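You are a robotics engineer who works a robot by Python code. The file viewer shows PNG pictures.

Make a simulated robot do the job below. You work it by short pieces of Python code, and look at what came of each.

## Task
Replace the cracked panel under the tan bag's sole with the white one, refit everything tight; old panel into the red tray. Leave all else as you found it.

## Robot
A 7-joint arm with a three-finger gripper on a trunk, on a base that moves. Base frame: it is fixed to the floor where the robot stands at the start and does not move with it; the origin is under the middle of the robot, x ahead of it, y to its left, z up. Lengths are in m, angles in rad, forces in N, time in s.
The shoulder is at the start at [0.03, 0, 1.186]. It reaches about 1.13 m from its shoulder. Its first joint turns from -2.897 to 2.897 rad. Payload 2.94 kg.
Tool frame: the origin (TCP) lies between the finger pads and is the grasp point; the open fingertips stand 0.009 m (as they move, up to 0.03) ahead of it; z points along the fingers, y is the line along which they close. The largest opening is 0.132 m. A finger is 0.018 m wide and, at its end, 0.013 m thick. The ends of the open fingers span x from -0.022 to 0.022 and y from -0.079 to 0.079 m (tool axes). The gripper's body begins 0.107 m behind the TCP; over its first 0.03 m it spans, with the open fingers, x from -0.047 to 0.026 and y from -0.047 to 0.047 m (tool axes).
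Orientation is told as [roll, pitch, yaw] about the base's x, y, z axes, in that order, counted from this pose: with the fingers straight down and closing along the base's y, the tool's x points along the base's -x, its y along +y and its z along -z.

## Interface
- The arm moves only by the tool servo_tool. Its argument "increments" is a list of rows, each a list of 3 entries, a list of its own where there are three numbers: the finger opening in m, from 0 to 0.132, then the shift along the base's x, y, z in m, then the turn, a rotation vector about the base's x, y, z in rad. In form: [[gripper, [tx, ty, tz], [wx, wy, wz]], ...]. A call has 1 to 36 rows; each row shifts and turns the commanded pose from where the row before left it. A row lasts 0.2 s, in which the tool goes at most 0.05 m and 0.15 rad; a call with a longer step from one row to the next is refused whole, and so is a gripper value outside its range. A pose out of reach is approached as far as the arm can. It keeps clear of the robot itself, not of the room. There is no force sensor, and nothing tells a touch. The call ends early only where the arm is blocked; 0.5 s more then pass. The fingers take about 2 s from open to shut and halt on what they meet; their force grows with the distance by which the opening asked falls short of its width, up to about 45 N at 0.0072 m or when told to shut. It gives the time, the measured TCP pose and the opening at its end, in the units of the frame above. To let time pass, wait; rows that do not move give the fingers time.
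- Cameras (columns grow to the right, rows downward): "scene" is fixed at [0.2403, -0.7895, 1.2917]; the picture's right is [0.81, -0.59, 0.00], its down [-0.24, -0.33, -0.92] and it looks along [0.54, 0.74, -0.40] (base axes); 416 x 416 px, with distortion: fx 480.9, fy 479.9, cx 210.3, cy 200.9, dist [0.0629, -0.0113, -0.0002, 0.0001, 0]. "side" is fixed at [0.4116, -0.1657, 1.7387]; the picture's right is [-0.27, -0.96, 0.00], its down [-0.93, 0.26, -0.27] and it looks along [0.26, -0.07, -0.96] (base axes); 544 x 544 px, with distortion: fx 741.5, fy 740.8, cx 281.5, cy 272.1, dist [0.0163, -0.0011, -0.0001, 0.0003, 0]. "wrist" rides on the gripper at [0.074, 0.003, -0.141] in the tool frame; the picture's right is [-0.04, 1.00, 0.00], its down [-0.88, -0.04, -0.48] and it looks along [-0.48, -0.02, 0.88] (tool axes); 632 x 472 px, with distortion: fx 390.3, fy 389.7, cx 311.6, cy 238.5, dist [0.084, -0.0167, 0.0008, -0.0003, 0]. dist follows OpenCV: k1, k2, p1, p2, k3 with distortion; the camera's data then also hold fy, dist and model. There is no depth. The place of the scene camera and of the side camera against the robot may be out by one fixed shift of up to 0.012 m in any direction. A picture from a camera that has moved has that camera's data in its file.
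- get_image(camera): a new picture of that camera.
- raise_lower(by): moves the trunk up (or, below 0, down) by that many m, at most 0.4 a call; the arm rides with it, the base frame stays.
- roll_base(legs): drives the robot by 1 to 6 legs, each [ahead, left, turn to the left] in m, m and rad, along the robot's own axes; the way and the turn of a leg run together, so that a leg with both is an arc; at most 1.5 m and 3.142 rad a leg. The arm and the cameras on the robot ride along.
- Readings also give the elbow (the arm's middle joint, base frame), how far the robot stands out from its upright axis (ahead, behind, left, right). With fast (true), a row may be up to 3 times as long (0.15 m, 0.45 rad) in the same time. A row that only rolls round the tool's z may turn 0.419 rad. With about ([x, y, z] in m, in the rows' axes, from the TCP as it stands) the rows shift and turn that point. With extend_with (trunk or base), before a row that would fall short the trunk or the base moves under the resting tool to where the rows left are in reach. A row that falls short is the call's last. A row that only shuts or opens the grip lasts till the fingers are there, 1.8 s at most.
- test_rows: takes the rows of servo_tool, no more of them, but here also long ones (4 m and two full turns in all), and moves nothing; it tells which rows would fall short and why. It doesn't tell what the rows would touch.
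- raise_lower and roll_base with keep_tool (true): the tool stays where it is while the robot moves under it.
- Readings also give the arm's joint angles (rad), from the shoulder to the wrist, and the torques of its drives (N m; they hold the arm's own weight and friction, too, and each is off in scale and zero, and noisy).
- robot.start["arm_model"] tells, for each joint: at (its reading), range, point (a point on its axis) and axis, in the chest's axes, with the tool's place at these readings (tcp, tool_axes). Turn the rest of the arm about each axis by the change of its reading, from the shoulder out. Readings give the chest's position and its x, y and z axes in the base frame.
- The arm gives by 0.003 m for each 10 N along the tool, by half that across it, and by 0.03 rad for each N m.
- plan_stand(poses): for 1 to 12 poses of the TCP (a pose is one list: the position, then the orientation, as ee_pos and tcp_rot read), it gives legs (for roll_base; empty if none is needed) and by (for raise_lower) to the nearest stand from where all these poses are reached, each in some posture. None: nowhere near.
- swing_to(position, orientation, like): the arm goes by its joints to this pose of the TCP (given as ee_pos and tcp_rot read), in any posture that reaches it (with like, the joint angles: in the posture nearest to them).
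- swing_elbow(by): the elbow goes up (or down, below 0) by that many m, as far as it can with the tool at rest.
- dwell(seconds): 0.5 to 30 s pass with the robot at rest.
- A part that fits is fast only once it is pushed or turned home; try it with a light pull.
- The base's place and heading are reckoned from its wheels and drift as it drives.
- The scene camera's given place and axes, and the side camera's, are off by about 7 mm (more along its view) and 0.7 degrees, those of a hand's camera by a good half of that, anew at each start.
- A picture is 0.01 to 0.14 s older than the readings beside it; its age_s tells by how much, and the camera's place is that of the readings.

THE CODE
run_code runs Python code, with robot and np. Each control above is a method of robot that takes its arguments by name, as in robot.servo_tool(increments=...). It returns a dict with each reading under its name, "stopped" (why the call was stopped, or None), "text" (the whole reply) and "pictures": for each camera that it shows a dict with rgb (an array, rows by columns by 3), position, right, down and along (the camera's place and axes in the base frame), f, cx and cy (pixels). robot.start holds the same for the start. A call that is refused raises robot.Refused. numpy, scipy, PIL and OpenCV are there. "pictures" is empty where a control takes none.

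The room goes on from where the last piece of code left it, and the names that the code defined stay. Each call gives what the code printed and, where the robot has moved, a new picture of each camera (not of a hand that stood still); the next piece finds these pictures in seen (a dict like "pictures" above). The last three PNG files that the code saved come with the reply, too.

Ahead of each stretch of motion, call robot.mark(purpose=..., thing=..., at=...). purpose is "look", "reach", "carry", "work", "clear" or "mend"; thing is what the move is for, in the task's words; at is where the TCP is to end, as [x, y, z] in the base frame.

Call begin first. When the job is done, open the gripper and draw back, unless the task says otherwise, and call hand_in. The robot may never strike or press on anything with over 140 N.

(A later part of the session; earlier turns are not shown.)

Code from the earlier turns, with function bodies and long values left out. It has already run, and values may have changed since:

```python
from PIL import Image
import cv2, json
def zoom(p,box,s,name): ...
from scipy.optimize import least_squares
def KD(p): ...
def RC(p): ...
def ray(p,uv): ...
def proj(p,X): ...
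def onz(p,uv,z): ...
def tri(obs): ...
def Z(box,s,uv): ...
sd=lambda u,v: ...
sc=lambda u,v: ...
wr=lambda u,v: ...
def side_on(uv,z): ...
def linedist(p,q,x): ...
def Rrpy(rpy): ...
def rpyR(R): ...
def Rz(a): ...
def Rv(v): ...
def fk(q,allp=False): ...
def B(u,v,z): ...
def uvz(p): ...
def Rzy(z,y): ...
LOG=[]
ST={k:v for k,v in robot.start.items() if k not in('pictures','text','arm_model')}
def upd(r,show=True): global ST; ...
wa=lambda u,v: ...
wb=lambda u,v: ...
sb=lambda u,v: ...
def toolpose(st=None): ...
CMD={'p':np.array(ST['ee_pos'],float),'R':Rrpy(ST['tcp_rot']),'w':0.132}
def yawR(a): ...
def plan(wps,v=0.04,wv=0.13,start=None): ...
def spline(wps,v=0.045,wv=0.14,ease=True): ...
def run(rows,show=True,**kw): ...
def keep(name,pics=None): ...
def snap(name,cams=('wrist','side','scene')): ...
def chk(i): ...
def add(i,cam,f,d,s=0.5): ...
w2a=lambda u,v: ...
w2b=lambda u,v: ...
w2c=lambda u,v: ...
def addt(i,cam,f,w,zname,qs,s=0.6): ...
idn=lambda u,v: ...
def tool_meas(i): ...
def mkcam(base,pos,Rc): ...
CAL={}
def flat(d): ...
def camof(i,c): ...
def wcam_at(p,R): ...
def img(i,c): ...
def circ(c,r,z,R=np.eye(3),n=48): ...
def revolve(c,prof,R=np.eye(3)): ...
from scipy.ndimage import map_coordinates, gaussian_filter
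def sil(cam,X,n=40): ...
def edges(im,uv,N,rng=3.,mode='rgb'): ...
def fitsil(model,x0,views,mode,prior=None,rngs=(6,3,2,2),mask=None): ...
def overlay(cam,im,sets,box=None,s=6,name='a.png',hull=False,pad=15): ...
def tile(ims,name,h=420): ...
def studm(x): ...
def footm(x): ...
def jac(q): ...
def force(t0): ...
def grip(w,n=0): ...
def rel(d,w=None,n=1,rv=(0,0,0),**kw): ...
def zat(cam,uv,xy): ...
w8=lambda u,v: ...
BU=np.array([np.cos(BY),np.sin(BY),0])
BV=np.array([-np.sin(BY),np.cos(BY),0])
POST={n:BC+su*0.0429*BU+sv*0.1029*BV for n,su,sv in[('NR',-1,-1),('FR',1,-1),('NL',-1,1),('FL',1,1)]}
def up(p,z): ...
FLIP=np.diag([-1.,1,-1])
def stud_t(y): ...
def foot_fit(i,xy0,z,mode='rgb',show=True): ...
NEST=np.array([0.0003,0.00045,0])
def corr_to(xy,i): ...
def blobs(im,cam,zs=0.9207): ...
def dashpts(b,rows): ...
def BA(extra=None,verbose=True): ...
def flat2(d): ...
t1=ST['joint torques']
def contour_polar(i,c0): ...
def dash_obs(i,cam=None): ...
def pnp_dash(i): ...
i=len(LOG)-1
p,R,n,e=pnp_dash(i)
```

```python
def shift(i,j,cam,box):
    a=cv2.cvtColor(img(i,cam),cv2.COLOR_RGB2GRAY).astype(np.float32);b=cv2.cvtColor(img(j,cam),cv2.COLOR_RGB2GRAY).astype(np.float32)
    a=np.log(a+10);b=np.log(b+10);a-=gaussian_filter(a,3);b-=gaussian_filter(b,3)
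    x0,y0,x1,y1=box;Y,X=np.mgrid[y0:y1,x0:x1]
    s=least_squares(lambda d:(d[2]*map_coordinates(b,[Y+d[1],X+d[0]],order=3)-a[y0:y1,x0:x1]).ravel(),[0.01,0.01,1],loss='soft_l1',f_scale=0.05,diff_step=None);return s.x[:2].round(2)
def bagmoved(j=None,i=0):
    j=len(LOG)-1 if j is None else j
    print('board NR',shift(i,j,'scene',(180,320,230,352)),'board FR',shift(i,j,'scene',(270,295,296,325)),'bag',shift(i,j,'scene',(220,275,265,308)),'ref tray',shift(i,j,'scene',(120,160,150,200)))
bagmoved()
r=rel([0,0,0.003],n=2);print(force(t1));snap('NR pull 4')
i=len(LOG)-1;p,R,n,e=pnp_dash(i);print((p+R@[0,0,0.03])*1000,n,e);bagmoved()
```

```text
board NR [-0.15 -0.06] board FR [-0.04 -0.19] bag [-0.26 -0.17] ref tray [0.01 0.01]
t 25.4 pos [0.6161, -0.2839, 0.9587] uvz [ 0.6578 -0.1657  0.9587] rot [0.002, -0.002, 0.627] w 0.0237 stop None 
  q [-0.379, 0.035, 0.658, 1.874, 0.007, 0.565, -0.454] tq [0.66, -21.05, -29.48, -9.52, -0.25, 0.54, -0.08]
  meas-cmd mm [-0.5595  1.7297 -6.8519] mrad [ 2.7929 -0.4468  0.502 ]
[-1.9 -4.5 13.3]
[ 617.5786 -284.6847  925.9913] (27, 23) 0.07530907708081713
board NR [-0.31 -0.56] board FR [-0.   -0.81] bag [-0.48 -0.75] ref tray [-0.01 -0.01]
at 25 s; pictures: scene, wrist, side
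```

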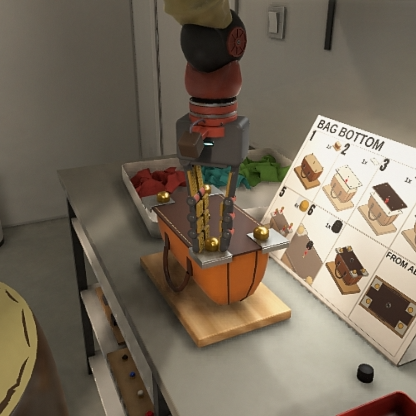

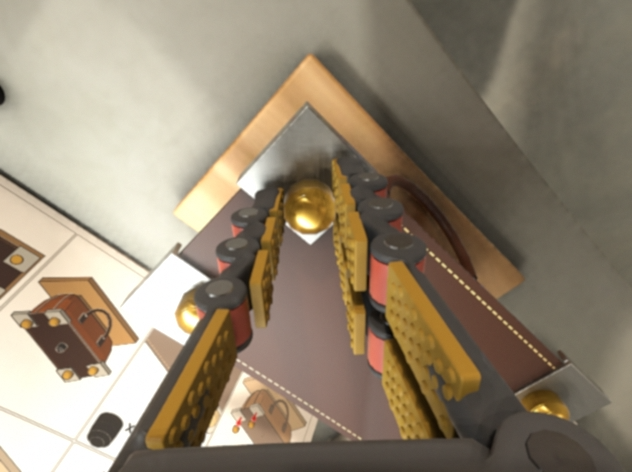

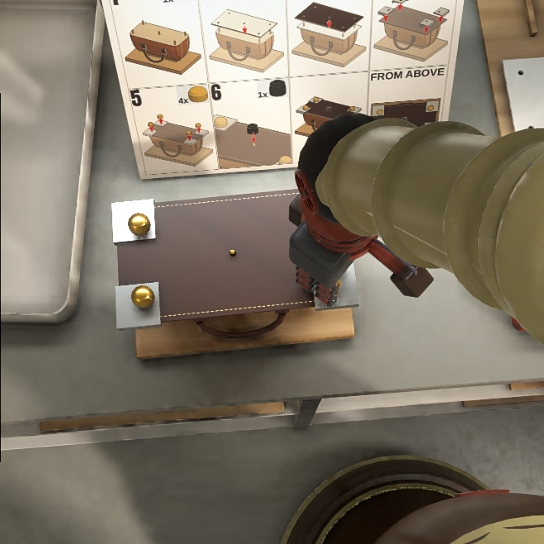

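```python
r=run([[CMD['w'],[0.0003,0.0004,-0.0035],[0,0,0]],[CMD['w'],[0.0003,0.0004,-0.0035],[0,0,0]]]+[[CMD['w'],[0,0,0],[0,0,0.3]]]*4);print(force(t1));snap('NR turn 3')
i=len(LOG)-1;p,R,n,e=pnp_dash(i);print((p+R@[0,0,0.03])*1000,n,e);bagmoved()
```

```text
t 27.0 pos [0.6176, -0.2857, 0.9571] uvz [ 0.6596 -0.1672  0.9571] rot [0.003, 0.002, 1.822] w 0.0237 stop None 
  q [-0.384, 0.049, 0.661, 1.861, -0.003, 0.572, -1.634] tq [-1.52, -18.31, -29.15, -11.65, 0.87, -1.41, -0.01]
  meas-cmd mm [ 0.3405 -0.8703 -1.4519] mrad [-2.6884  2.4027 -4.503 ]
[3.2 3.7 3.9]
[ 617.6753 -284.3183  926.3223] (30, 30) 0.060573425926179425
board NR [-0.37  0.69] board FR [-0.04  0.62] bag [-0.17  0.45] ref tray [0.01 0.01]
at 27 s; pictures: scene, wrist, side
```

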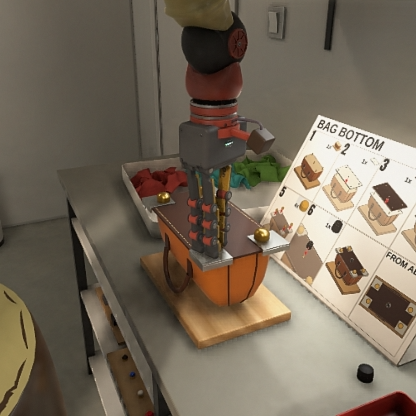

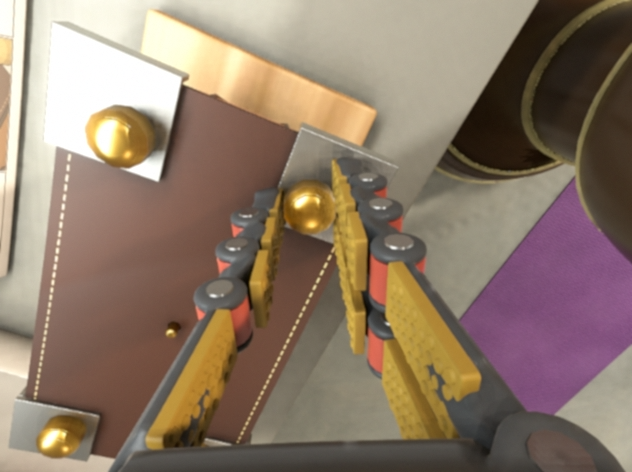

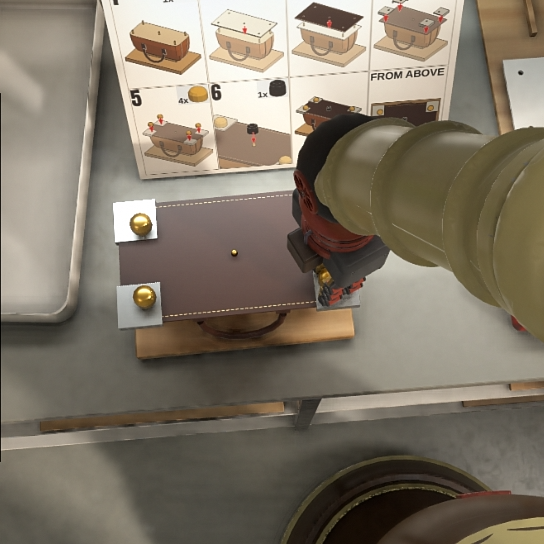

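```python
def foot_t(y): return revolve(y[:3],[(0.0121,0)]+[(0.0121*np.cos(t),0.009+0.0085*np.sin(t)) for t in np.linspace(0,np.pi/2,7)],FLIP)
for k in(12,13,15,16,18,19): print(k,shift(12,k,'wrist',(290,215,330,242)),end=' ')
def spin(ang,dz=0,step=0.35,w=None,pre=(0,0,0),nest=None):
    nest=NEST if nest is None else nest
    n=int(np.ceil(abs(ang)/step-1e-9));rows=[];R=CMD['R'].copy()
    for k in range(n):
        R2=Rz(ang/n)@R;t=(R-R2)@nest+[0,0,dz/n]+np.array(pre)/n;R=R2
        rows.append([float(CMD['w'] if w is None else w),t.tolist(),[0,0,ang/n]])
    return rows
rows=spin(1.25,pre=B(-0.0005,-0.0005,0))
print(robot.test_rows(increments=rows)['text'])
r=run(rows);print(force(t1));snap('NR turn 4')
i=len(LOG)-1;bagmoved()
try:
    p,R,n,e=pnp_dash(i);print((p+R@[0,0,0.03])*1000,n,e)
except Exception as ex: print(ex)
```

```text
12 [0. 0.] 13 [0.42 0.18] 15 [0.29 0.07] 16 [0.59 0.6 ] 18 [0.9  0.29] 19 [-0.23 -1.23] every row is in reach
t 28.2 pos [0.6173, -0.2855, 0.9573] uvz [ 0.6593 -0.1671  0.9573] rot [0.005, -0.007, 3.07] w 0.0237 stop None 
  q [-0.384, 0.049, 0.661, 1.861, -0.005, 0.576, -2.882] tq [-0.76, -17.7, -28.85, -12.4, 0.38, -1.05, 0.0]
  meas-cmd mm [ 1.2535 -0.3353 -1.2519] mrad [-4.5103  7.3251 -6.4825]
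[4.  1.6 3.4]
board NR [-0.38  0.7 ] board FR [-0.02  0.62] bag [-0.17  0.49] ref tray [0.   0.02]
[ 617.1147 -284.0306  926.6578] (20, 0) 0.04871297108630834
at 28 s; pictures: scene, wrist, side
```

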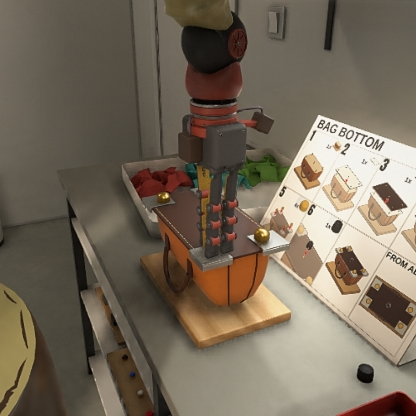

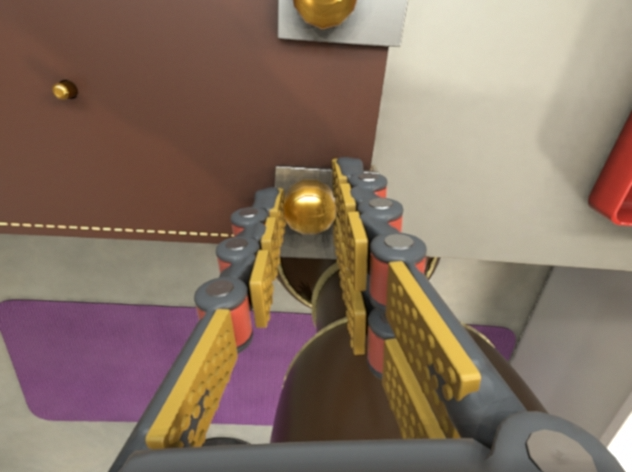

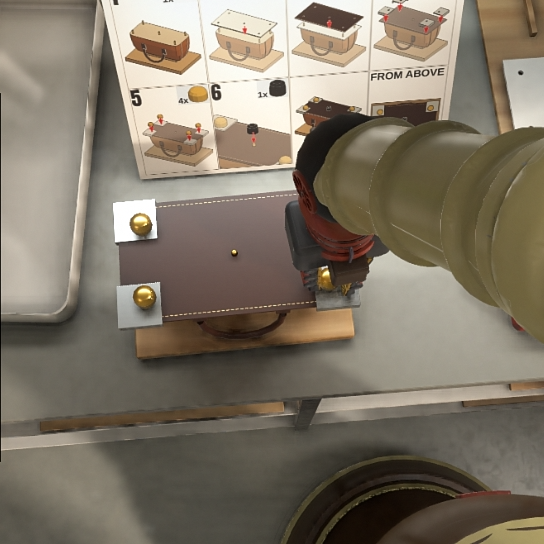

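```python
zoom(img(len(LOG)-1,'wrist'),(40,65,90,115),12,'a.png')
def hold(w): return [[float(w),[0,0,0],[0,0,0]]]
TURN={'NR':3.45}
r=run(hold(0.034))
rows=spin(-5.75,step=0.415,w=0.034,nest=np.zeros(3));print(robot.test_rows(increments=rows)['text'])
r=run(rows);snap('NR wound back');i=len(LOG)-1
x,e=foot_fit(i,POST['NR'],0.9242,show=False);print(x,e);dxy,p=corr_to(x,i);print(dxy,p)
```

```text
t 29.8 pos [0.6149, -0.2844, 0.9587] uvz [ 0.6567 -0.1664  0.9587] rot [0.002, -0.004, 3.072] w 0.0338 stop None 
  q [-0.382, 0.044, 0.66, 1.862, -0.002, 0.576, -2.887] tq [-0.15, -15.01, -22.59, -7.25, 0.03, -0.29, -0.08]
  meas-cmd mm [-1.1465  0.7647  0.1481] mrad [-1.7263  4.1255 -4.496 ]
every row is in reach
t 33.1 pos [0.6148, -0.2842, 0.9584] uvz [ 0.6566 -0.1663  0.9584] rot [0.007, -0.004, -2.677] w 0.0338 stop None 
  q [-0.386, 0.042, 0.661, 1.864, -0.01, 0.572, 2.873] tq [0.31, -15.12, -23.33, -8.18, 0.02, -0.36, -0.14]
  meas-cmd mm [-1.2465  0.9647 -0.1519] mrad [-8.051   0.4255 -3.486 ]
[ 0.6155 -0.2851  0.0119] 0.5395130275063877
[-0.0005 -0.0002  0.    ] [ 0.6155 -0.2844  0.9585]
at 33 s; pictures: scene, wrist, side, a.png
```

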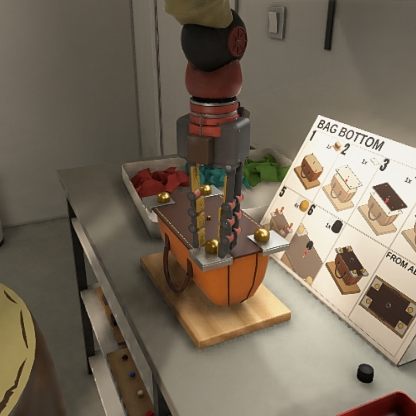

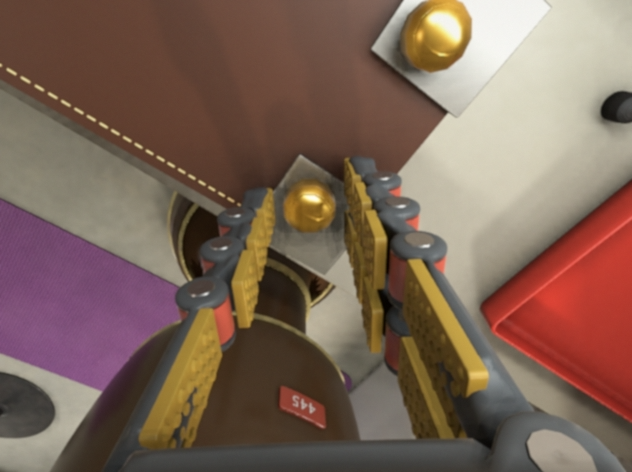

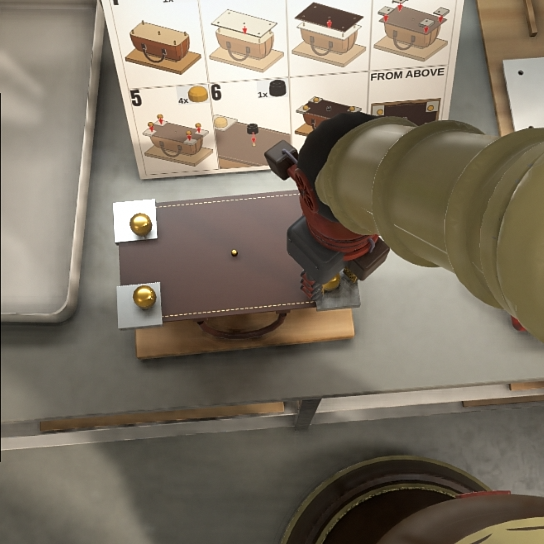

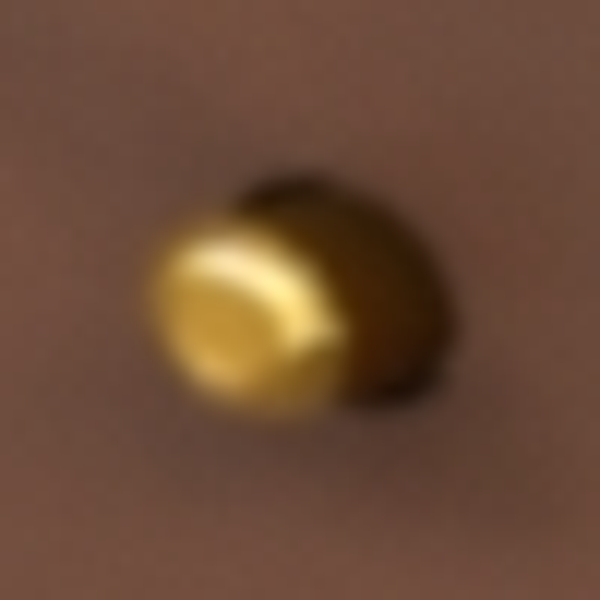

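```python
r=run([[0.015,(dxy+[0,0,-0.0008]).tolist(),[0,0,0]]]+hold(0.015)*3);t1=ST['joint torques'];snap('NR regrip');z0=ST['ee_pos'][2]
for k in range(3):
    r=run(spin(1.915,dz=0.002 if k==0 else 0.0004,step=0.385));TURN['NR']+=1.915;print('turn',TURN['NR'],force(t1),'rise',ST['ee_pos'][2]-z0);snap('NR turn')
    if ST['ee_pos'][2]-CMD['p'][2]>-0.0004: break
bagmoved()
```

```text
t 34.8 pos [0.6147, -0.2856, 0.9583] uvz [ 0.6567 -0.1677  0.9583] rot [0.008, -0.004, -2.678] w 0.0241 stop None 
  q [-0.386, 0.042, 0.661, 1.866, -0.012, 0.572, 2.875] tq [-0.63, -14.57, -22.55, -7.72, 0.03, -0.32, -0.06]
  meas-cmd mm [-0.8346 -0.2017  0.5481] mrad [-8.9442 -0.0196 -4.484 ]
t 36.2 pos [0.6163, -0.286, 0.9586] uvz [ 0.6584 -0.1678  0.9586] rot [-0.002, -0.002, -0.76] w 0.0241 stop None 
  q [-0.379, 0.042, 0.658, 1.868, -0.002, 0.569, 0.941] tq [0.49, -17.07, -24.99, -10.3, -0.13, -0.59, 0.09]
  meas-cmd mm [ 0.3864  0.1975 -1.1519] mrad [-2.8275 -0.0739 -1.502 ]
turn 5.365 [ 2.1 -1.4  4.8] rise 0.00029999999999996696
t 37.7 pos [0.616, -0.2851, 0.9592] uvz [ 0.6579 -0.1669  0.9592] rot [-0.002, 0.0, 1.156] w 0.0241 stop None 
  q [-0.382, 0.042, 0.656, 1.869, -0.002, 0.567, -0.97] tq [0.36, -18.18, -27.54, -10.25, 0.2, -0.42, 0.0]
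  meas-cmd mm [-0.5381  0.471  -0.9519] mrad [-0.8055 -1.8306 -0.5   ]
turn 7.28 [ 1.  -0.9  9.2] rise 0.0009000000000000119
t 39.1 pos [0.6155, -0.2845, 0.9592] uvz [ 0.6573 -0.1664  0.9592] rot [0.002, -0.005, 3.071] w 0.0241 stop None 
  q [-0.384, 0.044, 0.654, 1.869, -0.005, 0.576, -2.882] tq [-1.72, -17.95, -26.55, -9.68, 0.52, -0.34, -0.07]
  meas-cmd mm [-0.2376  0.6946 -1.3519] mrad [-1.6436  5.1282 -0.495 ]
turn 9.195 [-0.9  2.6  8.2] rise 0.0009000000000000119
board NR [-0.35  0.69] board FR [-0.    0.57] bag [-0.21  0.51] ref tray [0.   0.01]
at 39 s; pictures: scene, wrist, side
```

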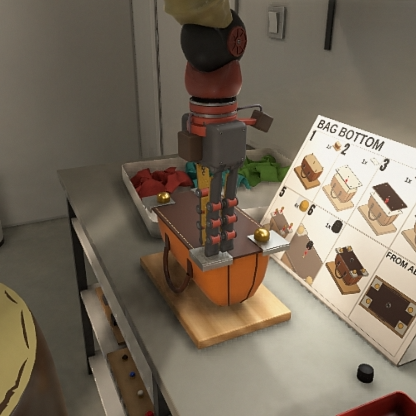

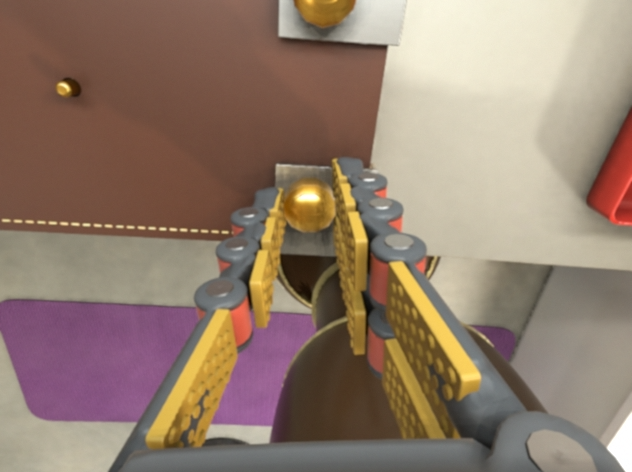

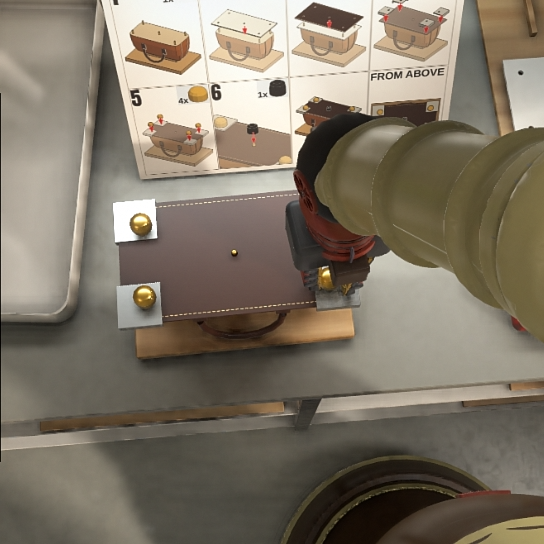

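```python
print([(i,l[0]) for i,l in enumerate(LOG)][12:])
CAL['bag0']=CAL['bag'].copy()
for k in range(19,len(LOG)):
    try:
        p,R,n,e=pnp_dash(k);s=str((p+R@[0,0,0.03])*1000)+str(n)+str(round(e,2))
    except Exception as ex: s=str(ex)
    print(k,LOG[k][0],s,'foot px',shift(12,k,'wrist',(290,215,330,242)))
tile([np.array(Image.fromarray(img(i,'wrist')).crop((260,150,360,270))) for i in(20,22,23,24,25)],'a.png',330)
tile([np.array(Image.fromarray(img(i,'scene')).crop((192,228,236,272))) for i in(0,13,21,24)],'b.png',340)
```

```text
[(12, 'NR gripped'), (13, 'NR turned'), (14, 'NR pulled'), (15, 'NR pulled 2'), (16, 'NR turn 2'), (17, 'NR pull 3'), (18, 'NR pull 4'), (19, 'NR turn 3'), (20, 'NR turn 4'), (21, 'NR wound back'), (22, 'NR regrip'), (23, 'NR turn'), (24, 'NR turn'), (25, 'NR turn')]
19 NR turn 3 [ 617.6753 -284.3183  926.3223](30, 30)0.06 foot px [-0.23 -1.23]
20 NR turn 4 [ 617.1147 -284.0306  926.6578](20, 0)0.05 foot px [0.3  1.19]
21 NR wound back [ 617.5591 -284.135   929.2538](21, 0)0.08 foot px [-2.24 -0.24]
22 NR regrip [ 616.8239 -284.4606  928.439 ](21, 0)0.08 foot px [-3.3  -1.01]
23 NR turn [ 617.1706 -284.9778  928.7692](15, 18)0.08 foot px [ 0.43 -1.79]
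24 NR turn [ 618.4036 -284.4898  927.7565](3, 21)0.14 foot px [-0.62 -2.37]
25 NR turn [ 616.7565 -284.1639  929.0402](20, 0)0.05 foot px [ 0.6  -0.81]
at 39 s; pictures: a.png, b.png
```

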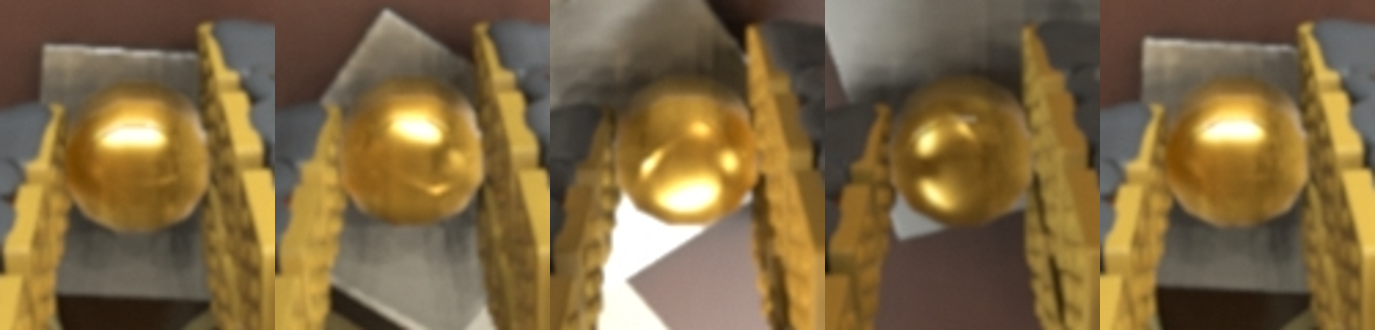

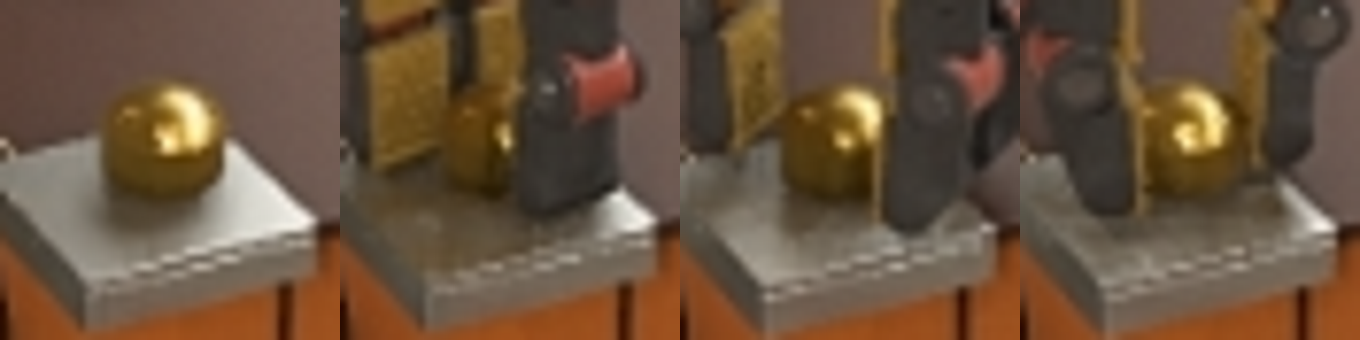

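```python
tile([np.array(Image.fromarray(img(21,'wrist')).crop((390,0,485,85))),np.array(Image.fromarray(img(19,'wrist')).crop((75,95,165,180)))],'a.png',620)
def rect_view(i,center,z,half=0.018,n=300,cam=None):
    """picture resampled onto a level plane, in bag axes (up = away from the robot)"""
    cam=cam or camof(i,'wrist');t=np.linspace(-half,half,n);A,Bv=np.meshgrid(-t,-t,indexing='ij')
    X=np.r_[center[:2],z]+A[...,None]*BU+Bv[...,None]*BV;uv=proj(cam,X.reshape(-1,3)).reshape(n,n,2).astype(np.float32)
    return cv2.remap(img(i,'wrist'),uv[...,0],uv[...,1],cv2.INTER_CUBIC)
ims=[]
for i in(11,12,13,16,19,20,21,22,23,24,25,18):
    p,R=tool_meas(i);c=p+R@[0.0003,0.0004,0.025] if i!=11 else POST['NR']
    I=rect_view(i,c,0.932,n=330);cv2.putText(I,str(i),(5,25),0,0.8,(0,255,0),2);ims.append(I)
Image.fromarray(np.vstack([np.hstack(ims[k:k+4]) for k in(0,4,8)])).save('b.png')
```

```text
at 39 s; pictures: a.png, b.png
```

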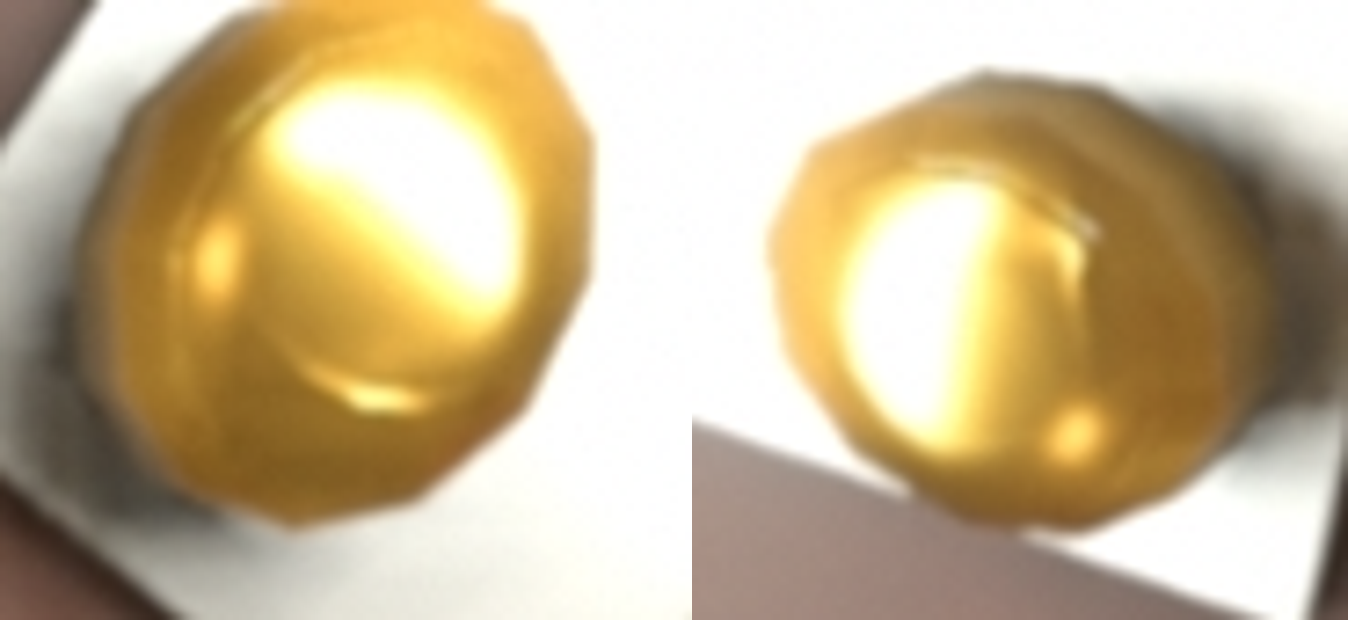

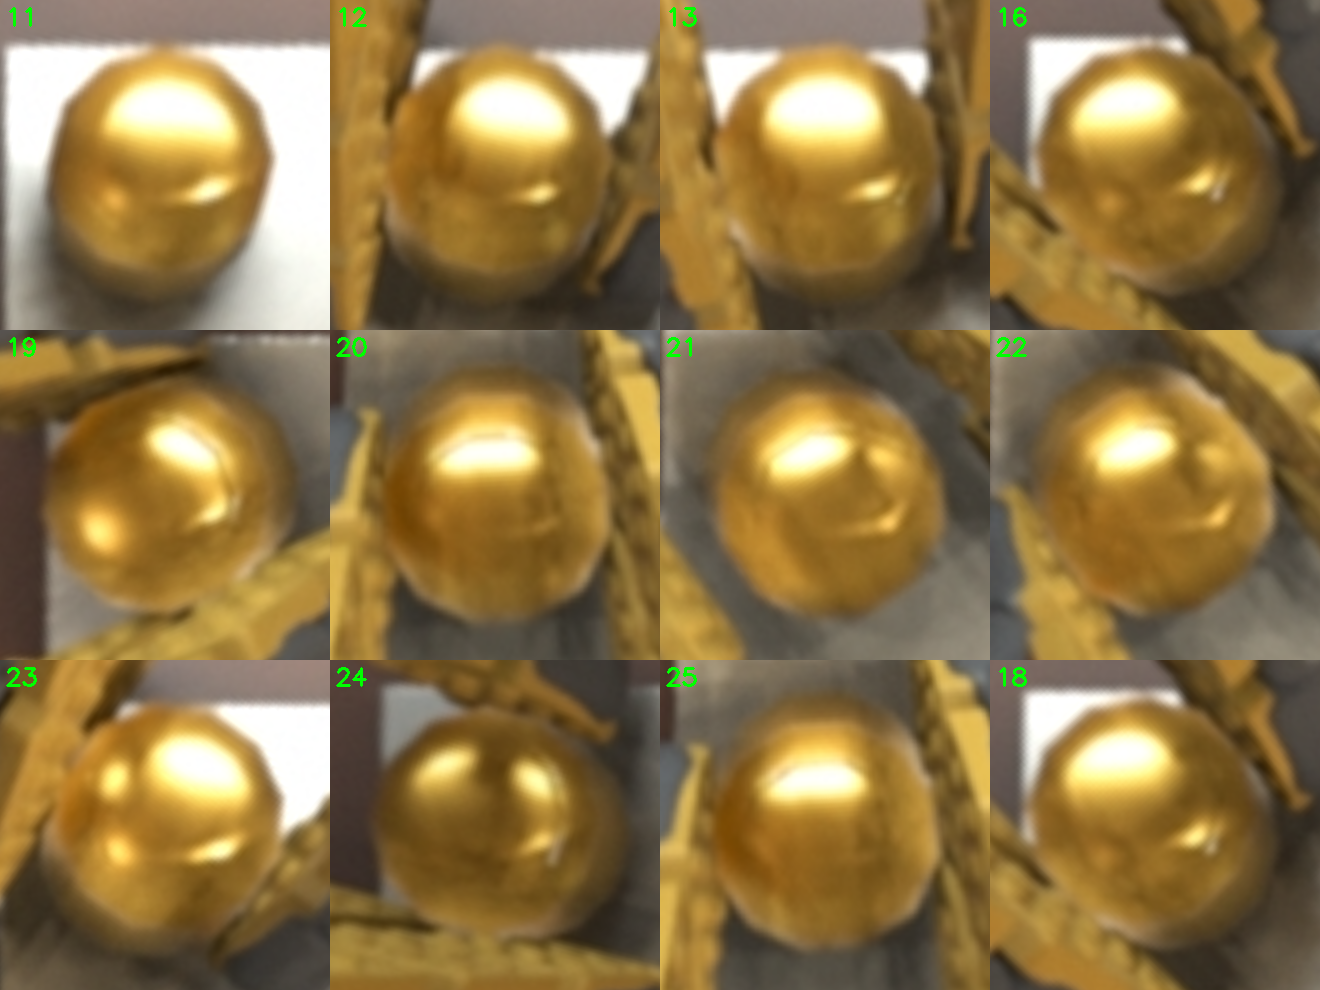

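```python
def edge_at(i,cam,uv,N,rng=3,mode='rgb'):
    uv=np.array(uv,float);N=np.tile(np.array(N,float),(len(uv),1));o,w=edges(img(i,cam),uv,N,rng,mode);return (uv*N).sum(1)+o
for i in(20,25):
    top=edge_at(i,'wrist',[(u,167+(u-280)*0.05) for u in range(282,326,4)],(0,1),4).mean()
    bot=edge_at(i,'wrist',[(u,256.5) for u in range(288,326,4)],(0,1),4).mean()
    a=np.linspace(0.9,2.25,20);N=np.c_[np.cos(a),np.sin(a)];o,w=edges(img(i,'wrist'),np.array([309.5,207.5])+26*N,N,4,'gold')
    print(i,top,bot,'foot',o.mean(),o.std())
for i in(0,8,11,16,17,21,22,24):
    ft=edge_at(i,'scene',[(u,239) for u in(211,212,213,214)],(0,1),2.5,'rgb').mean()
    fb=edge_at(i,'scene',[(u,253.5) for u in(211,212,213,214)],(0,1),2.5,'gold').mean()
    pl=edge_at(i,'scene',[(u,270.5-(u-203)*0.3) for u in range(206,228,3)],(0,1),2).mean()
    print(i,'foot top',round(ft,2),'foot bottom',round(fb,2),'plate lip',round(pl,2),'diff',round(pl-ft,2),round(pl-fb,2))
```

```text
20 167.02322145905268 257.4678921575144 foot -0.26426264826377127 0.6688820688408119
25 164.99984414350453 254.70969131302635 foot -1.9878772139991512 0.9835080854500641
0 foot top 239.02 foot bottom 253.44 plate lip 267.25 diff 28.23 13.81
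8 foot top 239.07 foot bottom 253.41 plate lip 267.22 diff 28.15 13.81
11 foot top 240.87 foot bottom 253.33 plate lip 267.24 diff 26.37 13.91
16 foot top 238.71 foot bottom 253.24 plate lip 267.2 diff 28.5 13.96
17 foot top 239.63 foot bottom 252.67 plate lip 266.68 diff 27.04 14.01
21 foot top 239.22 foot bottom 253.59 plate lip 267.47 diff 28.25 13.88
22 foot top 238.96 foot bottom 252.98 plate lip 267.47 diff 28.51 14.49
24 foot top 238.7 foot bottom 253.2 plate lip 267.47 diff 28.77 14.26
at 39 s; pictures: none, as the robot has not moved
```

```python
r=run(hold(0.034));snap('NR open 2')
r=run(spin(-5.745,step=0.415,w=0.034,nest=np.zeros(3),dz=-0.0012));snap('NR wound back 2');j=len(LOG)-1
for i in(21,j):
    ft=edge_at(i,'scene',[(u,239) for u in(211,212,213,214)],(0,1),2.5,'rgb').mean()
    fb=edge_at(i,'scene',[(u,253.5) for u in(211,212,213,214)],(0,1),2.5,'gold').mean()
    pl=edge_at(i,'scene',[(u,270.5-(u-203)*0.3) for u in range(206,228,3)],(0,1),2).mean()
    print(i,'foot top',round(ft,2),'foot bottom',round(fb,2),'plate lip',round(pl,2))
print('foot',shift(21,j,'scene',(206,238,217,254)),'plate',shift(21,j,'scene',(195,260,232,272)))
tile([np.array(Image.fromarray(img(i,'scene')).crop((192,228,236,272))) for i in(21,j)],'b.png',660)
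tile([np.array(Image.fromarray(img(i,'wrist')).crop((260,145,360,280))) for i in(21,j)],'a.png',800)
```

```text
t 39.9 pos [0.6159, -0.2842, 0.9611] uvz [ 0.6577 -0.1661  0.9611] rot [0.004, -0.005, 3.073] w 0.0334 stop None 
  q [-0.384, 0.044, 0.653, 1.866, -0.005, 0.581, -2.883] tq [0.82, -14.68, -23.27, -7.56, 0.07, -0.34, 0.05]
  meas-cmd mm [0.1624 0.9946 0.5481] mrad [-3.6439  5.2651  1.51  ]
t 43.2 pos [0.6157, -0.2845, 0.9596] uvz [ 0.6575 -0.1664  0.9596] rot [0.005, -0.001, -2.678] w 0.0334 stop None 
  q [-0.384, 0.044, 0.654, 1.871, -0.009, 0.572, 2.873] tq [-0.75, -15.03, -22.7, -7.82, 0.03, -0.35, -0.06]
  meas-cmd mm [-0.0376  0.6946  0.2481] mrad [-4.9164 -1.3524 -4.4975]
21 foot top 239.22 foot bottom 253.59 plate lip 267.47
27 foot top 239.76 foot bottom 253.21 plate lip 267.48
foot [ 0.01 -0.42] plate [0.   0.03]
at 43 s; pictures: scene, wrist, side, b.png, a.png
```

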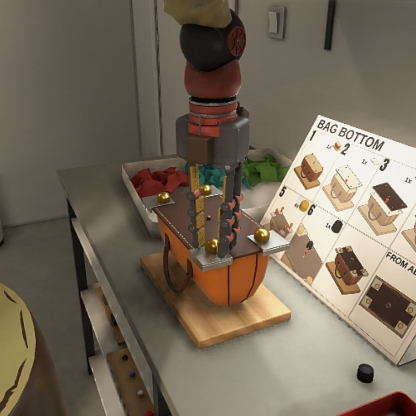

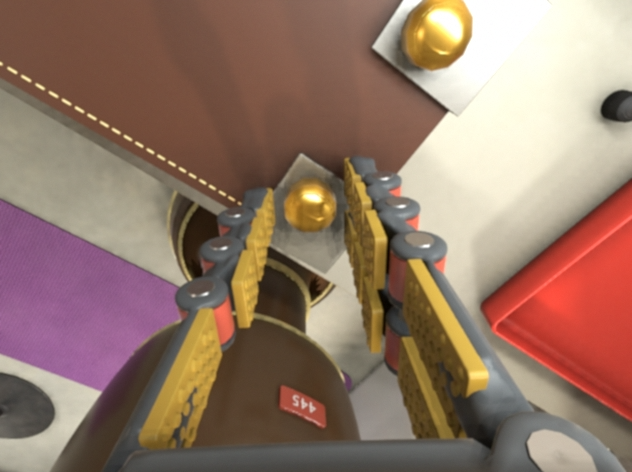

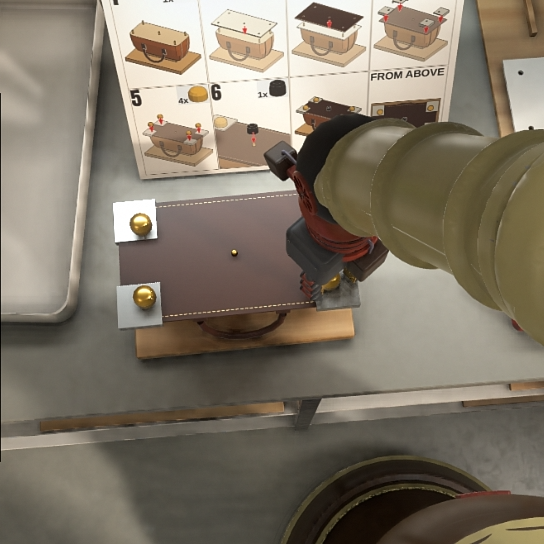

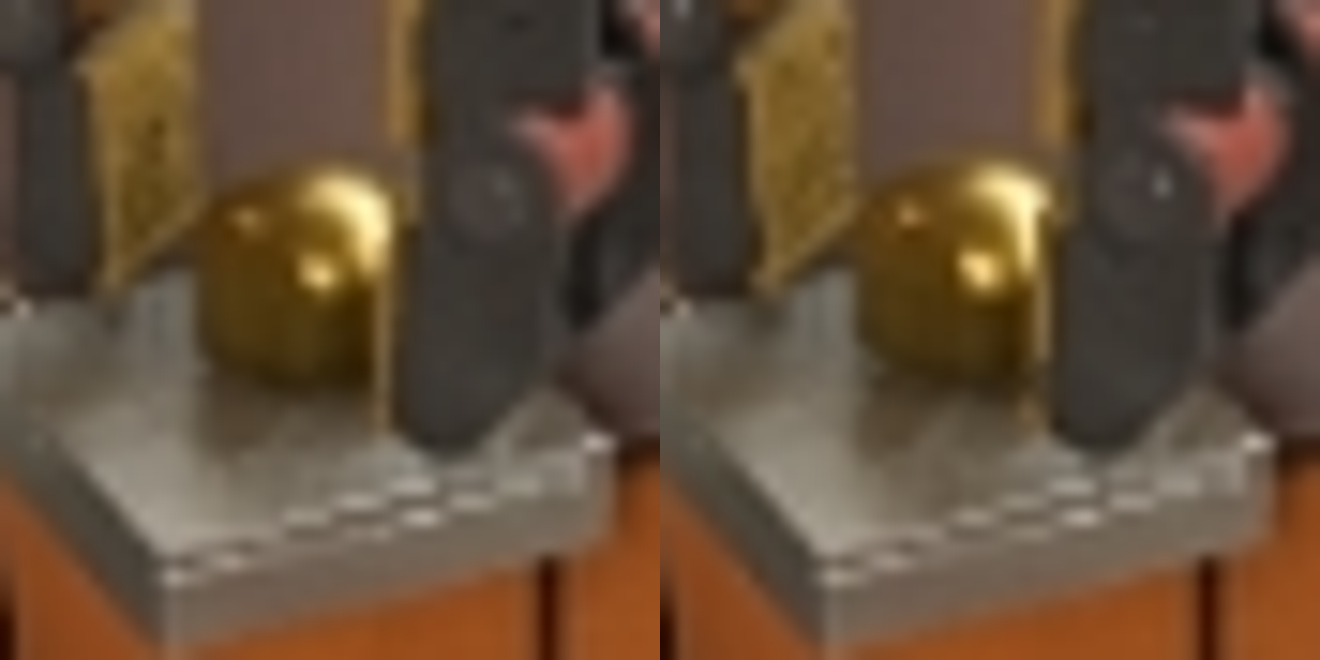

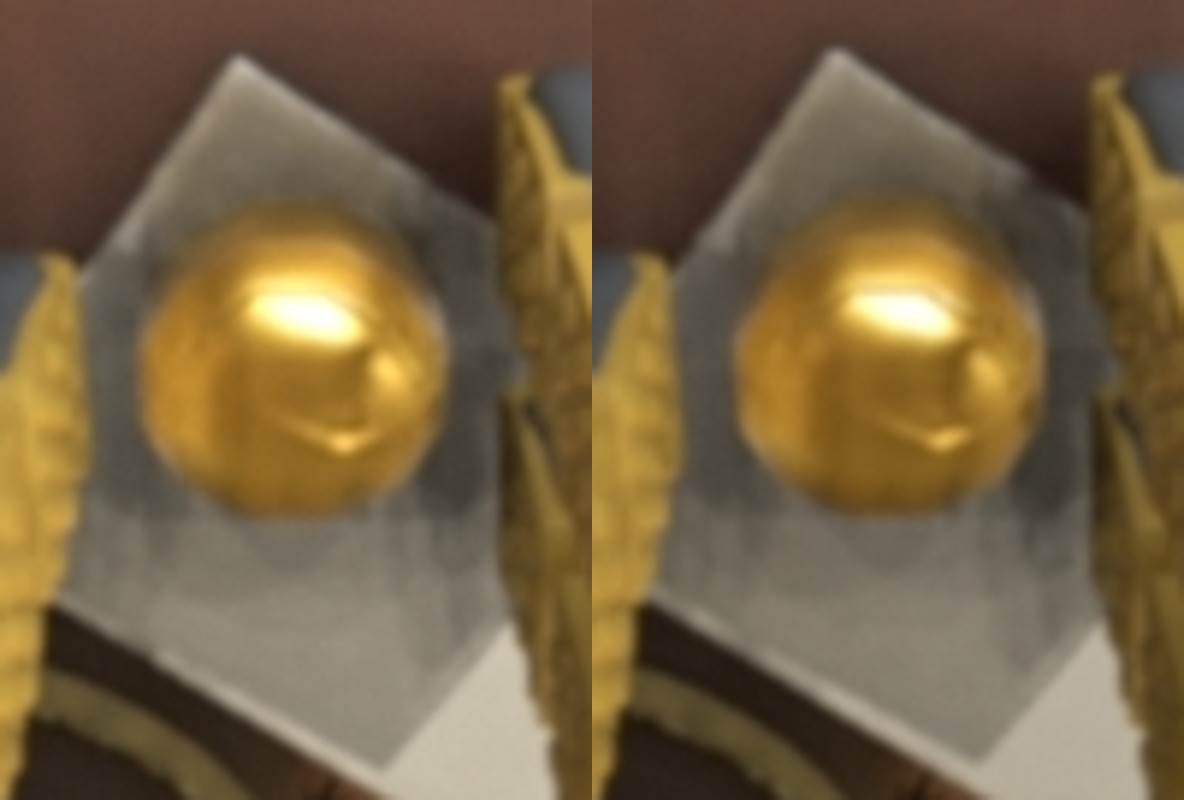

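```python
x,e=foot_fit(j,POST['NR']+[-0.0015,0,0],0.9245,show=False);dxy,p=corr_to(x,j);print(x,e,dxy,p)
r=run([[0.015,(dxy+[0,0,-0.0008]).tolist(),[0,0,0]]]+hold(0.015)*3);t1=ST['joint torques'];snap('NR regrip');z0=ST['ee_pos'][2];e0=z0-CMD['p'][2]
for k in range(3):
    r=run(spin(1.915,dz=0.0021 if k==0 else 0.0003,step=0.385));TURN['NR']+=1.915;print('turn',TURN['NR'],force(t1),'rise',ST['ee_pos'][2]-z0);snap('NR turn')
    if ST['ee_pos'][2]-CMD['p'][2]-e0>-0.0007: break
bagmoved()
```

```text
[ 0.6156 -0.285   0.0121] 0.44422292986305933 [-0.0005 -0.0006  0.    ] [ 0.6156 -0.284   0.9597]
t 44.0 pos [0.6149, -0.2852, 0.9588] uvz [ 0.6569 -0.1672  0.9588] rot [0.005, -0.003, -2.678] w 0.0246 stop None 
  q [-0.384, 0.044, 0.654, 1.869, -0.009, 0.572, 2.871] tq [0.63, -14.14, -22.79, -7.66, -0.07, -0.3, -0.1]
  meas-cmd mm [-0.3669  0.5812  0.2481] mrad [-5.8147  0.4344 -4.4925]
t 45.5 pos [0.6143, -0.2859, 0.9591] uvz [ 0.6564 -0.168   0.9591] rot [0.001, -0.006, -0.759] w 0.0246 stop None 
  q [-0.38, 0.038, 0.654, 1.878, -0.007, 0.56, 0.948] tq [-0.05, -16.73, -23.42, -7.15, 0.14, 0.21, -0.09]
  meas-cmd mm [-1.3459  0.6804 -1.5519] mrad [-3.4024 -5.0422 -0.497 ]
turn 11.11 [-3.2  0.4  5.7] rise 0.00029999999999996696
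t 46.9 pos [0.6162, -0.2848, 0.9599] uvz [ 0.6581 -0.1666  0.9599] rot [0.004, -0.006, 1.162] w 0.0246 stop None 
  q [-0.375, 0.038, 0.654, 1.874, 0.016, 0.565, -0.997] tq [0.11, -16.79, -24.71, -7.49, -0.38, 0.6, -0.02]
  meas-cmd mm [-0.0703  1.1539 -1.0519] mrad [7.0991 1.2658 5.512 ]
turn 13.024999999999999 [-3.4 -1.1  7.8] rise 0.0010999999999999899
t 48.3 pos [0.6162, -0.2856, 0.9607] uvz [ 0.6582 -0.1674  0.9607] rot [0.004, -0.007, 3.068] w 0.0246 stop None 
  q [-0.38, 0.044, 0.654, 1.869, 0.0, 0.578, -2.887] tq [0.13, -17.65, -25.81, -9.27, -0.18, -0.25, -0.19]
  meas-cmd mm [ 0.7301 -0.0225 -0.5519] mrad [-3.4872  7.2691 -3.486 ]
turn 14.939999999999998 [-0.6  0.4  7.7] rise 0.0019000000000000128
board NR [-0.38  0.69] board FR [-0.06  0.63] bag [-0.22  0.54] ref tray [0.01 0.01]
at 48 s; pictures: scene, wrist, side
```

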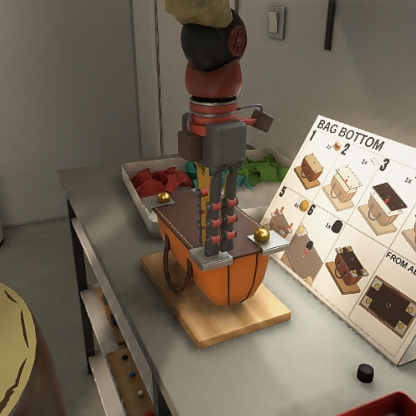

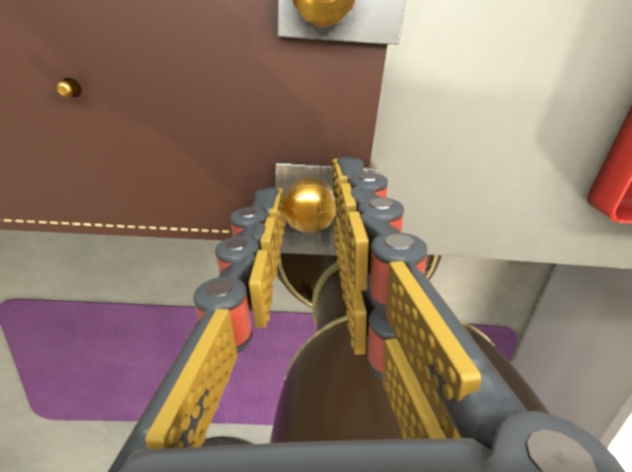

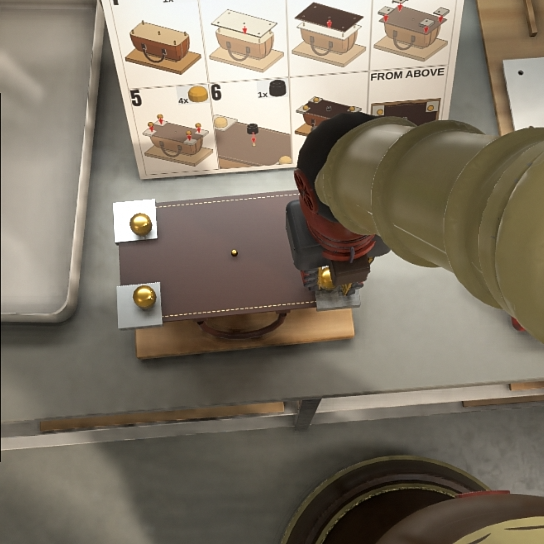

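```python
def plate_px(i):
    top=edge_at(i,'wrist',[(u,164+(u-280)*0.05) for u in range(282,326,4)],(0,1),5).mean()
    bot=edge_at(i,'wrist',[(u,254) for u in range(288,326,4)],(0,1),5).mean()
    return round(top,2),round(bot,2)
j=len(LOG)-1
for i in(20,25,26,j): print(i,plate_px(i),LOG[i][2]['ee_pos'][2],LOG[i][2]['cmdp'][2])
r=rel([0,0,0.002]);print(force(t1));snap('NR try');i=len(LOG)-1;print(i,plate_px(i),LOG[i][2]['ee_pos'][2],LOG[i][2]['cmdp'][2])
```

```text
20 (np.float64(167.02), np.float64(257.43)) 0.9573 0.9585519359759865
25 (np.float64(164.75), np.float64(254.71)) 0.9592 0.960551935975986
26 (np.float64(164.0), np.float64(253.34)) 0.9611 0.960551935975986
31 (np.float64(163.9), np.float64(253.74)) 0.9607 0.9612519359759859
t 48.6 pos [0.6162, -0.2856, 0.9607] uvz [ 0.6582 -0.1674  0.9607] rot [0.004, -0.007, 3.068] w 0.0246 stop None 
  q [-0.38, 0.042, 0.654, 1.871, 0.0, 0.578, -2.887] tq [0.95, -18.87, -27.84, -10.24, -0.31, 0.06, -0.13]
  meas-cmd mm [ 0.7301 -0.0225 -2.5519] mrad [-3.4872  7.2691 -3.486 ]
[-0.5 -1.3 11.9]
32 (np.float64(163.88), np.float64(253.72)) 0.9607 0.9632519359759859
at 49 s; pictures: scene, wrist, side
```

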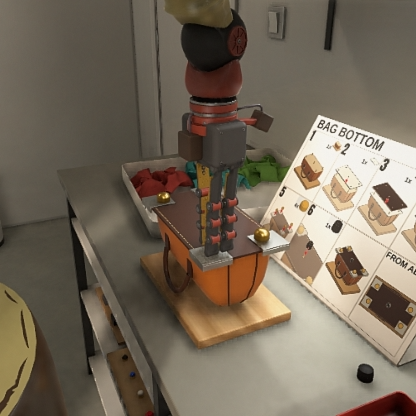

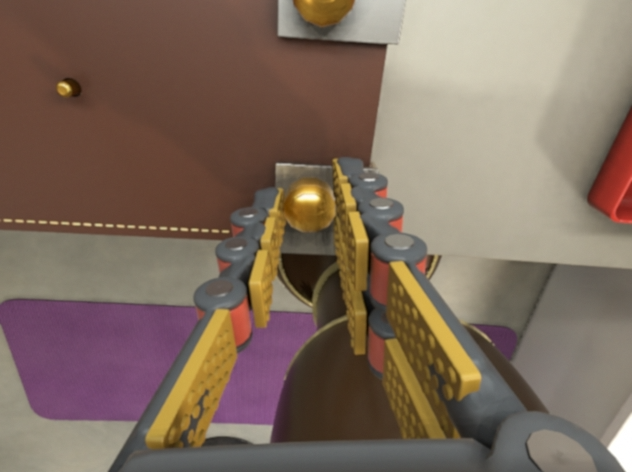

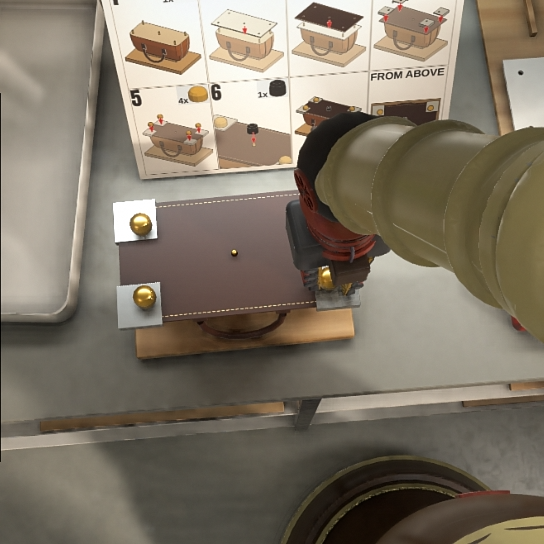

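```python
r=run([[0.034,[0,0,-0.002],[0,0,0]]]+hold(0.034))
r=run(spin(-5.745,step=0.415,w=0.034,nest=np.zeros(3),dz=-0.0012));snap('NR wound back 3');j=len(LOG)-1
print('foot',shift(21,j,'scene',(206,238,217,254)),'plate',shift(21,j,'scene',(195,260,232,272)))
x,e=foot_fit(j,POST['NR']+[-0.0015,0,0],0.9253,show=False);dxy,p=corr_to(x,j);print(x,e,dxy,p)
r=run([[0.015,(dxy+[0,0,-0.0005]).tolist(),[0,0,0]]]+hold(0.015)*3);t1=ST['joint torques'];snap('NR regrip');z0=ST['ee_pos'][2];e0=z0-CMD['p'][2]
for k in range(3):
    r=run(spin(1.915,dz=0.0024 if k==0 else 0.0003,step=0.385));TURN['NR']+=1.915;F=force(t1);print('turn',TURN['NR'],F,'rise',ST['ee_pos'][2]-z0);snap('NR turn')
    if F[2]<2.5: break
bagmoved()
```

```text
t 49.8 pos [0.6155, -0.2856, 0.9615] uvz [ 0.6575 -0.1675  0.9615] rot [0.004, -0.009, 3.068] w 0.0338 stop None 
  q [-0.38, 0.044, 0.651, 1.866, -0.002, 0.586, -2.885] tq [-0.46, -15.64, -23.07, -7.4, 0.04, -0.4, -0.07]
  meas-cmd mm [ 0.0301 -0.0225  0.2481] mrad [-3.3436  9.2639 -3.482 ]
t 53.0 pos [0.6149, -0.2856, 0.9611] uvz [ 0.6569 -0.1676  0.9611] rot [0.005, -0.008, -2.682] w 0.0338 stop None 
  q [-0.384, 0.042, 0.656, 1.869, -0.012, 0.576, 2.876] tq [0.05, -15.08, -23.52, -8.48, -0.07, -0.25, 0.0]
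  meas-cmd mm [-0.5699 -0.0225  1.0481] mrad [-8.0508  4.9178 -8.4799]
foot [-0.03 -1.07] plate [0.   0.02]
[ 0.6152 -0.2862  0.012 ] 0.3800664412202934 [ 0.0003 -0.0004  0.    ] [ 0.6145 -0.2853  0.9603]
t 54.9 pos [0.6156, -0.2864, 0.9609] uvz [ 0.6578 -0.1683  0.9609] rot [0.0, -0.001, -2.68] w 0.0237 stop None 
  q [-0.379, 0.04, 0.656, 1.869, 0.002, 0.571, 2.859] tq [1.21, -15.56, -23.13, -8.07, -0.77, -0.28, -0.08]
  meas-cmd mm [-0.1586 -0.4369  1.3481] mrad [-0.4483  0.8939 -6.5   ]
t 56.4 pos [0.6152, -0.2866, 0.9594] uvz [ 0.6574 -0.1685  0.9594] rot [0.0, 0.003, -0.763] w 0.0237 stop None 
  q [-0.377, 0.038, 0.656, 1.873, 0.005, 0.571, 0.937] tq [1.83, -16.19, -25.56, -8.52, -0.41, 0.05, 0.07]
  meas-cmd mm [-0.9376  0.1624 -2.5519] mrad [ 2.0684  2.173  -4.5   ]
turn 16.854999999999997 [-0.5 -0.5  3.9] rise -0.0014999999999999458
t 57.7 pos [0.6157, -0.2861, 0.9598] uvz [ 0.6578 -0.168   0.9598] rot [0.002, 0.001, 1.154] w 0.0237 stop None 
  q [-0.379, 0.04, 0.656, 1.868, 0.002, 0.576, -0.974] tq [-0.53, -17.26, -26.49, -9.74, -0.28, -0.45, -0.01]
  meas-cmd mm [-1.0621  0.0359 -2.4519] mrad [-0.1075  2.2335 -2.501 ]
turn 18.769999999999996 [-0.4  3.9  4.9] rise -0.0010999999999999899
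t 59.5 pos [0.6162, -0.2863, 0.9638] uvz [ 0.6583 -0.1681  0.9638] rot [0.005, -0.005, 3.069] w 0.0237 stop None 
  q [-0.38, 0.038, 0.653, 1.868, -0.005, 0.583, -2.882] tq [-0.94, -15.83, -23.24, -8.24, -0.07, -0.34, 0.06]
  meas-cmd mm [ 0.2384 -0.5405  1.2481] mrad [-4.6309  5.3437 -2.4875]
turn 20.684999999999995 [-1.6  4.5  0.3] rise 0.0029000000000000137
board NR [-0.33  0.71] board FR [-0.03  0.61] bag [-0.21  0.6 ] ref tray [0.   0.01]
at 60 s; pictures: scene, wrist, side
```

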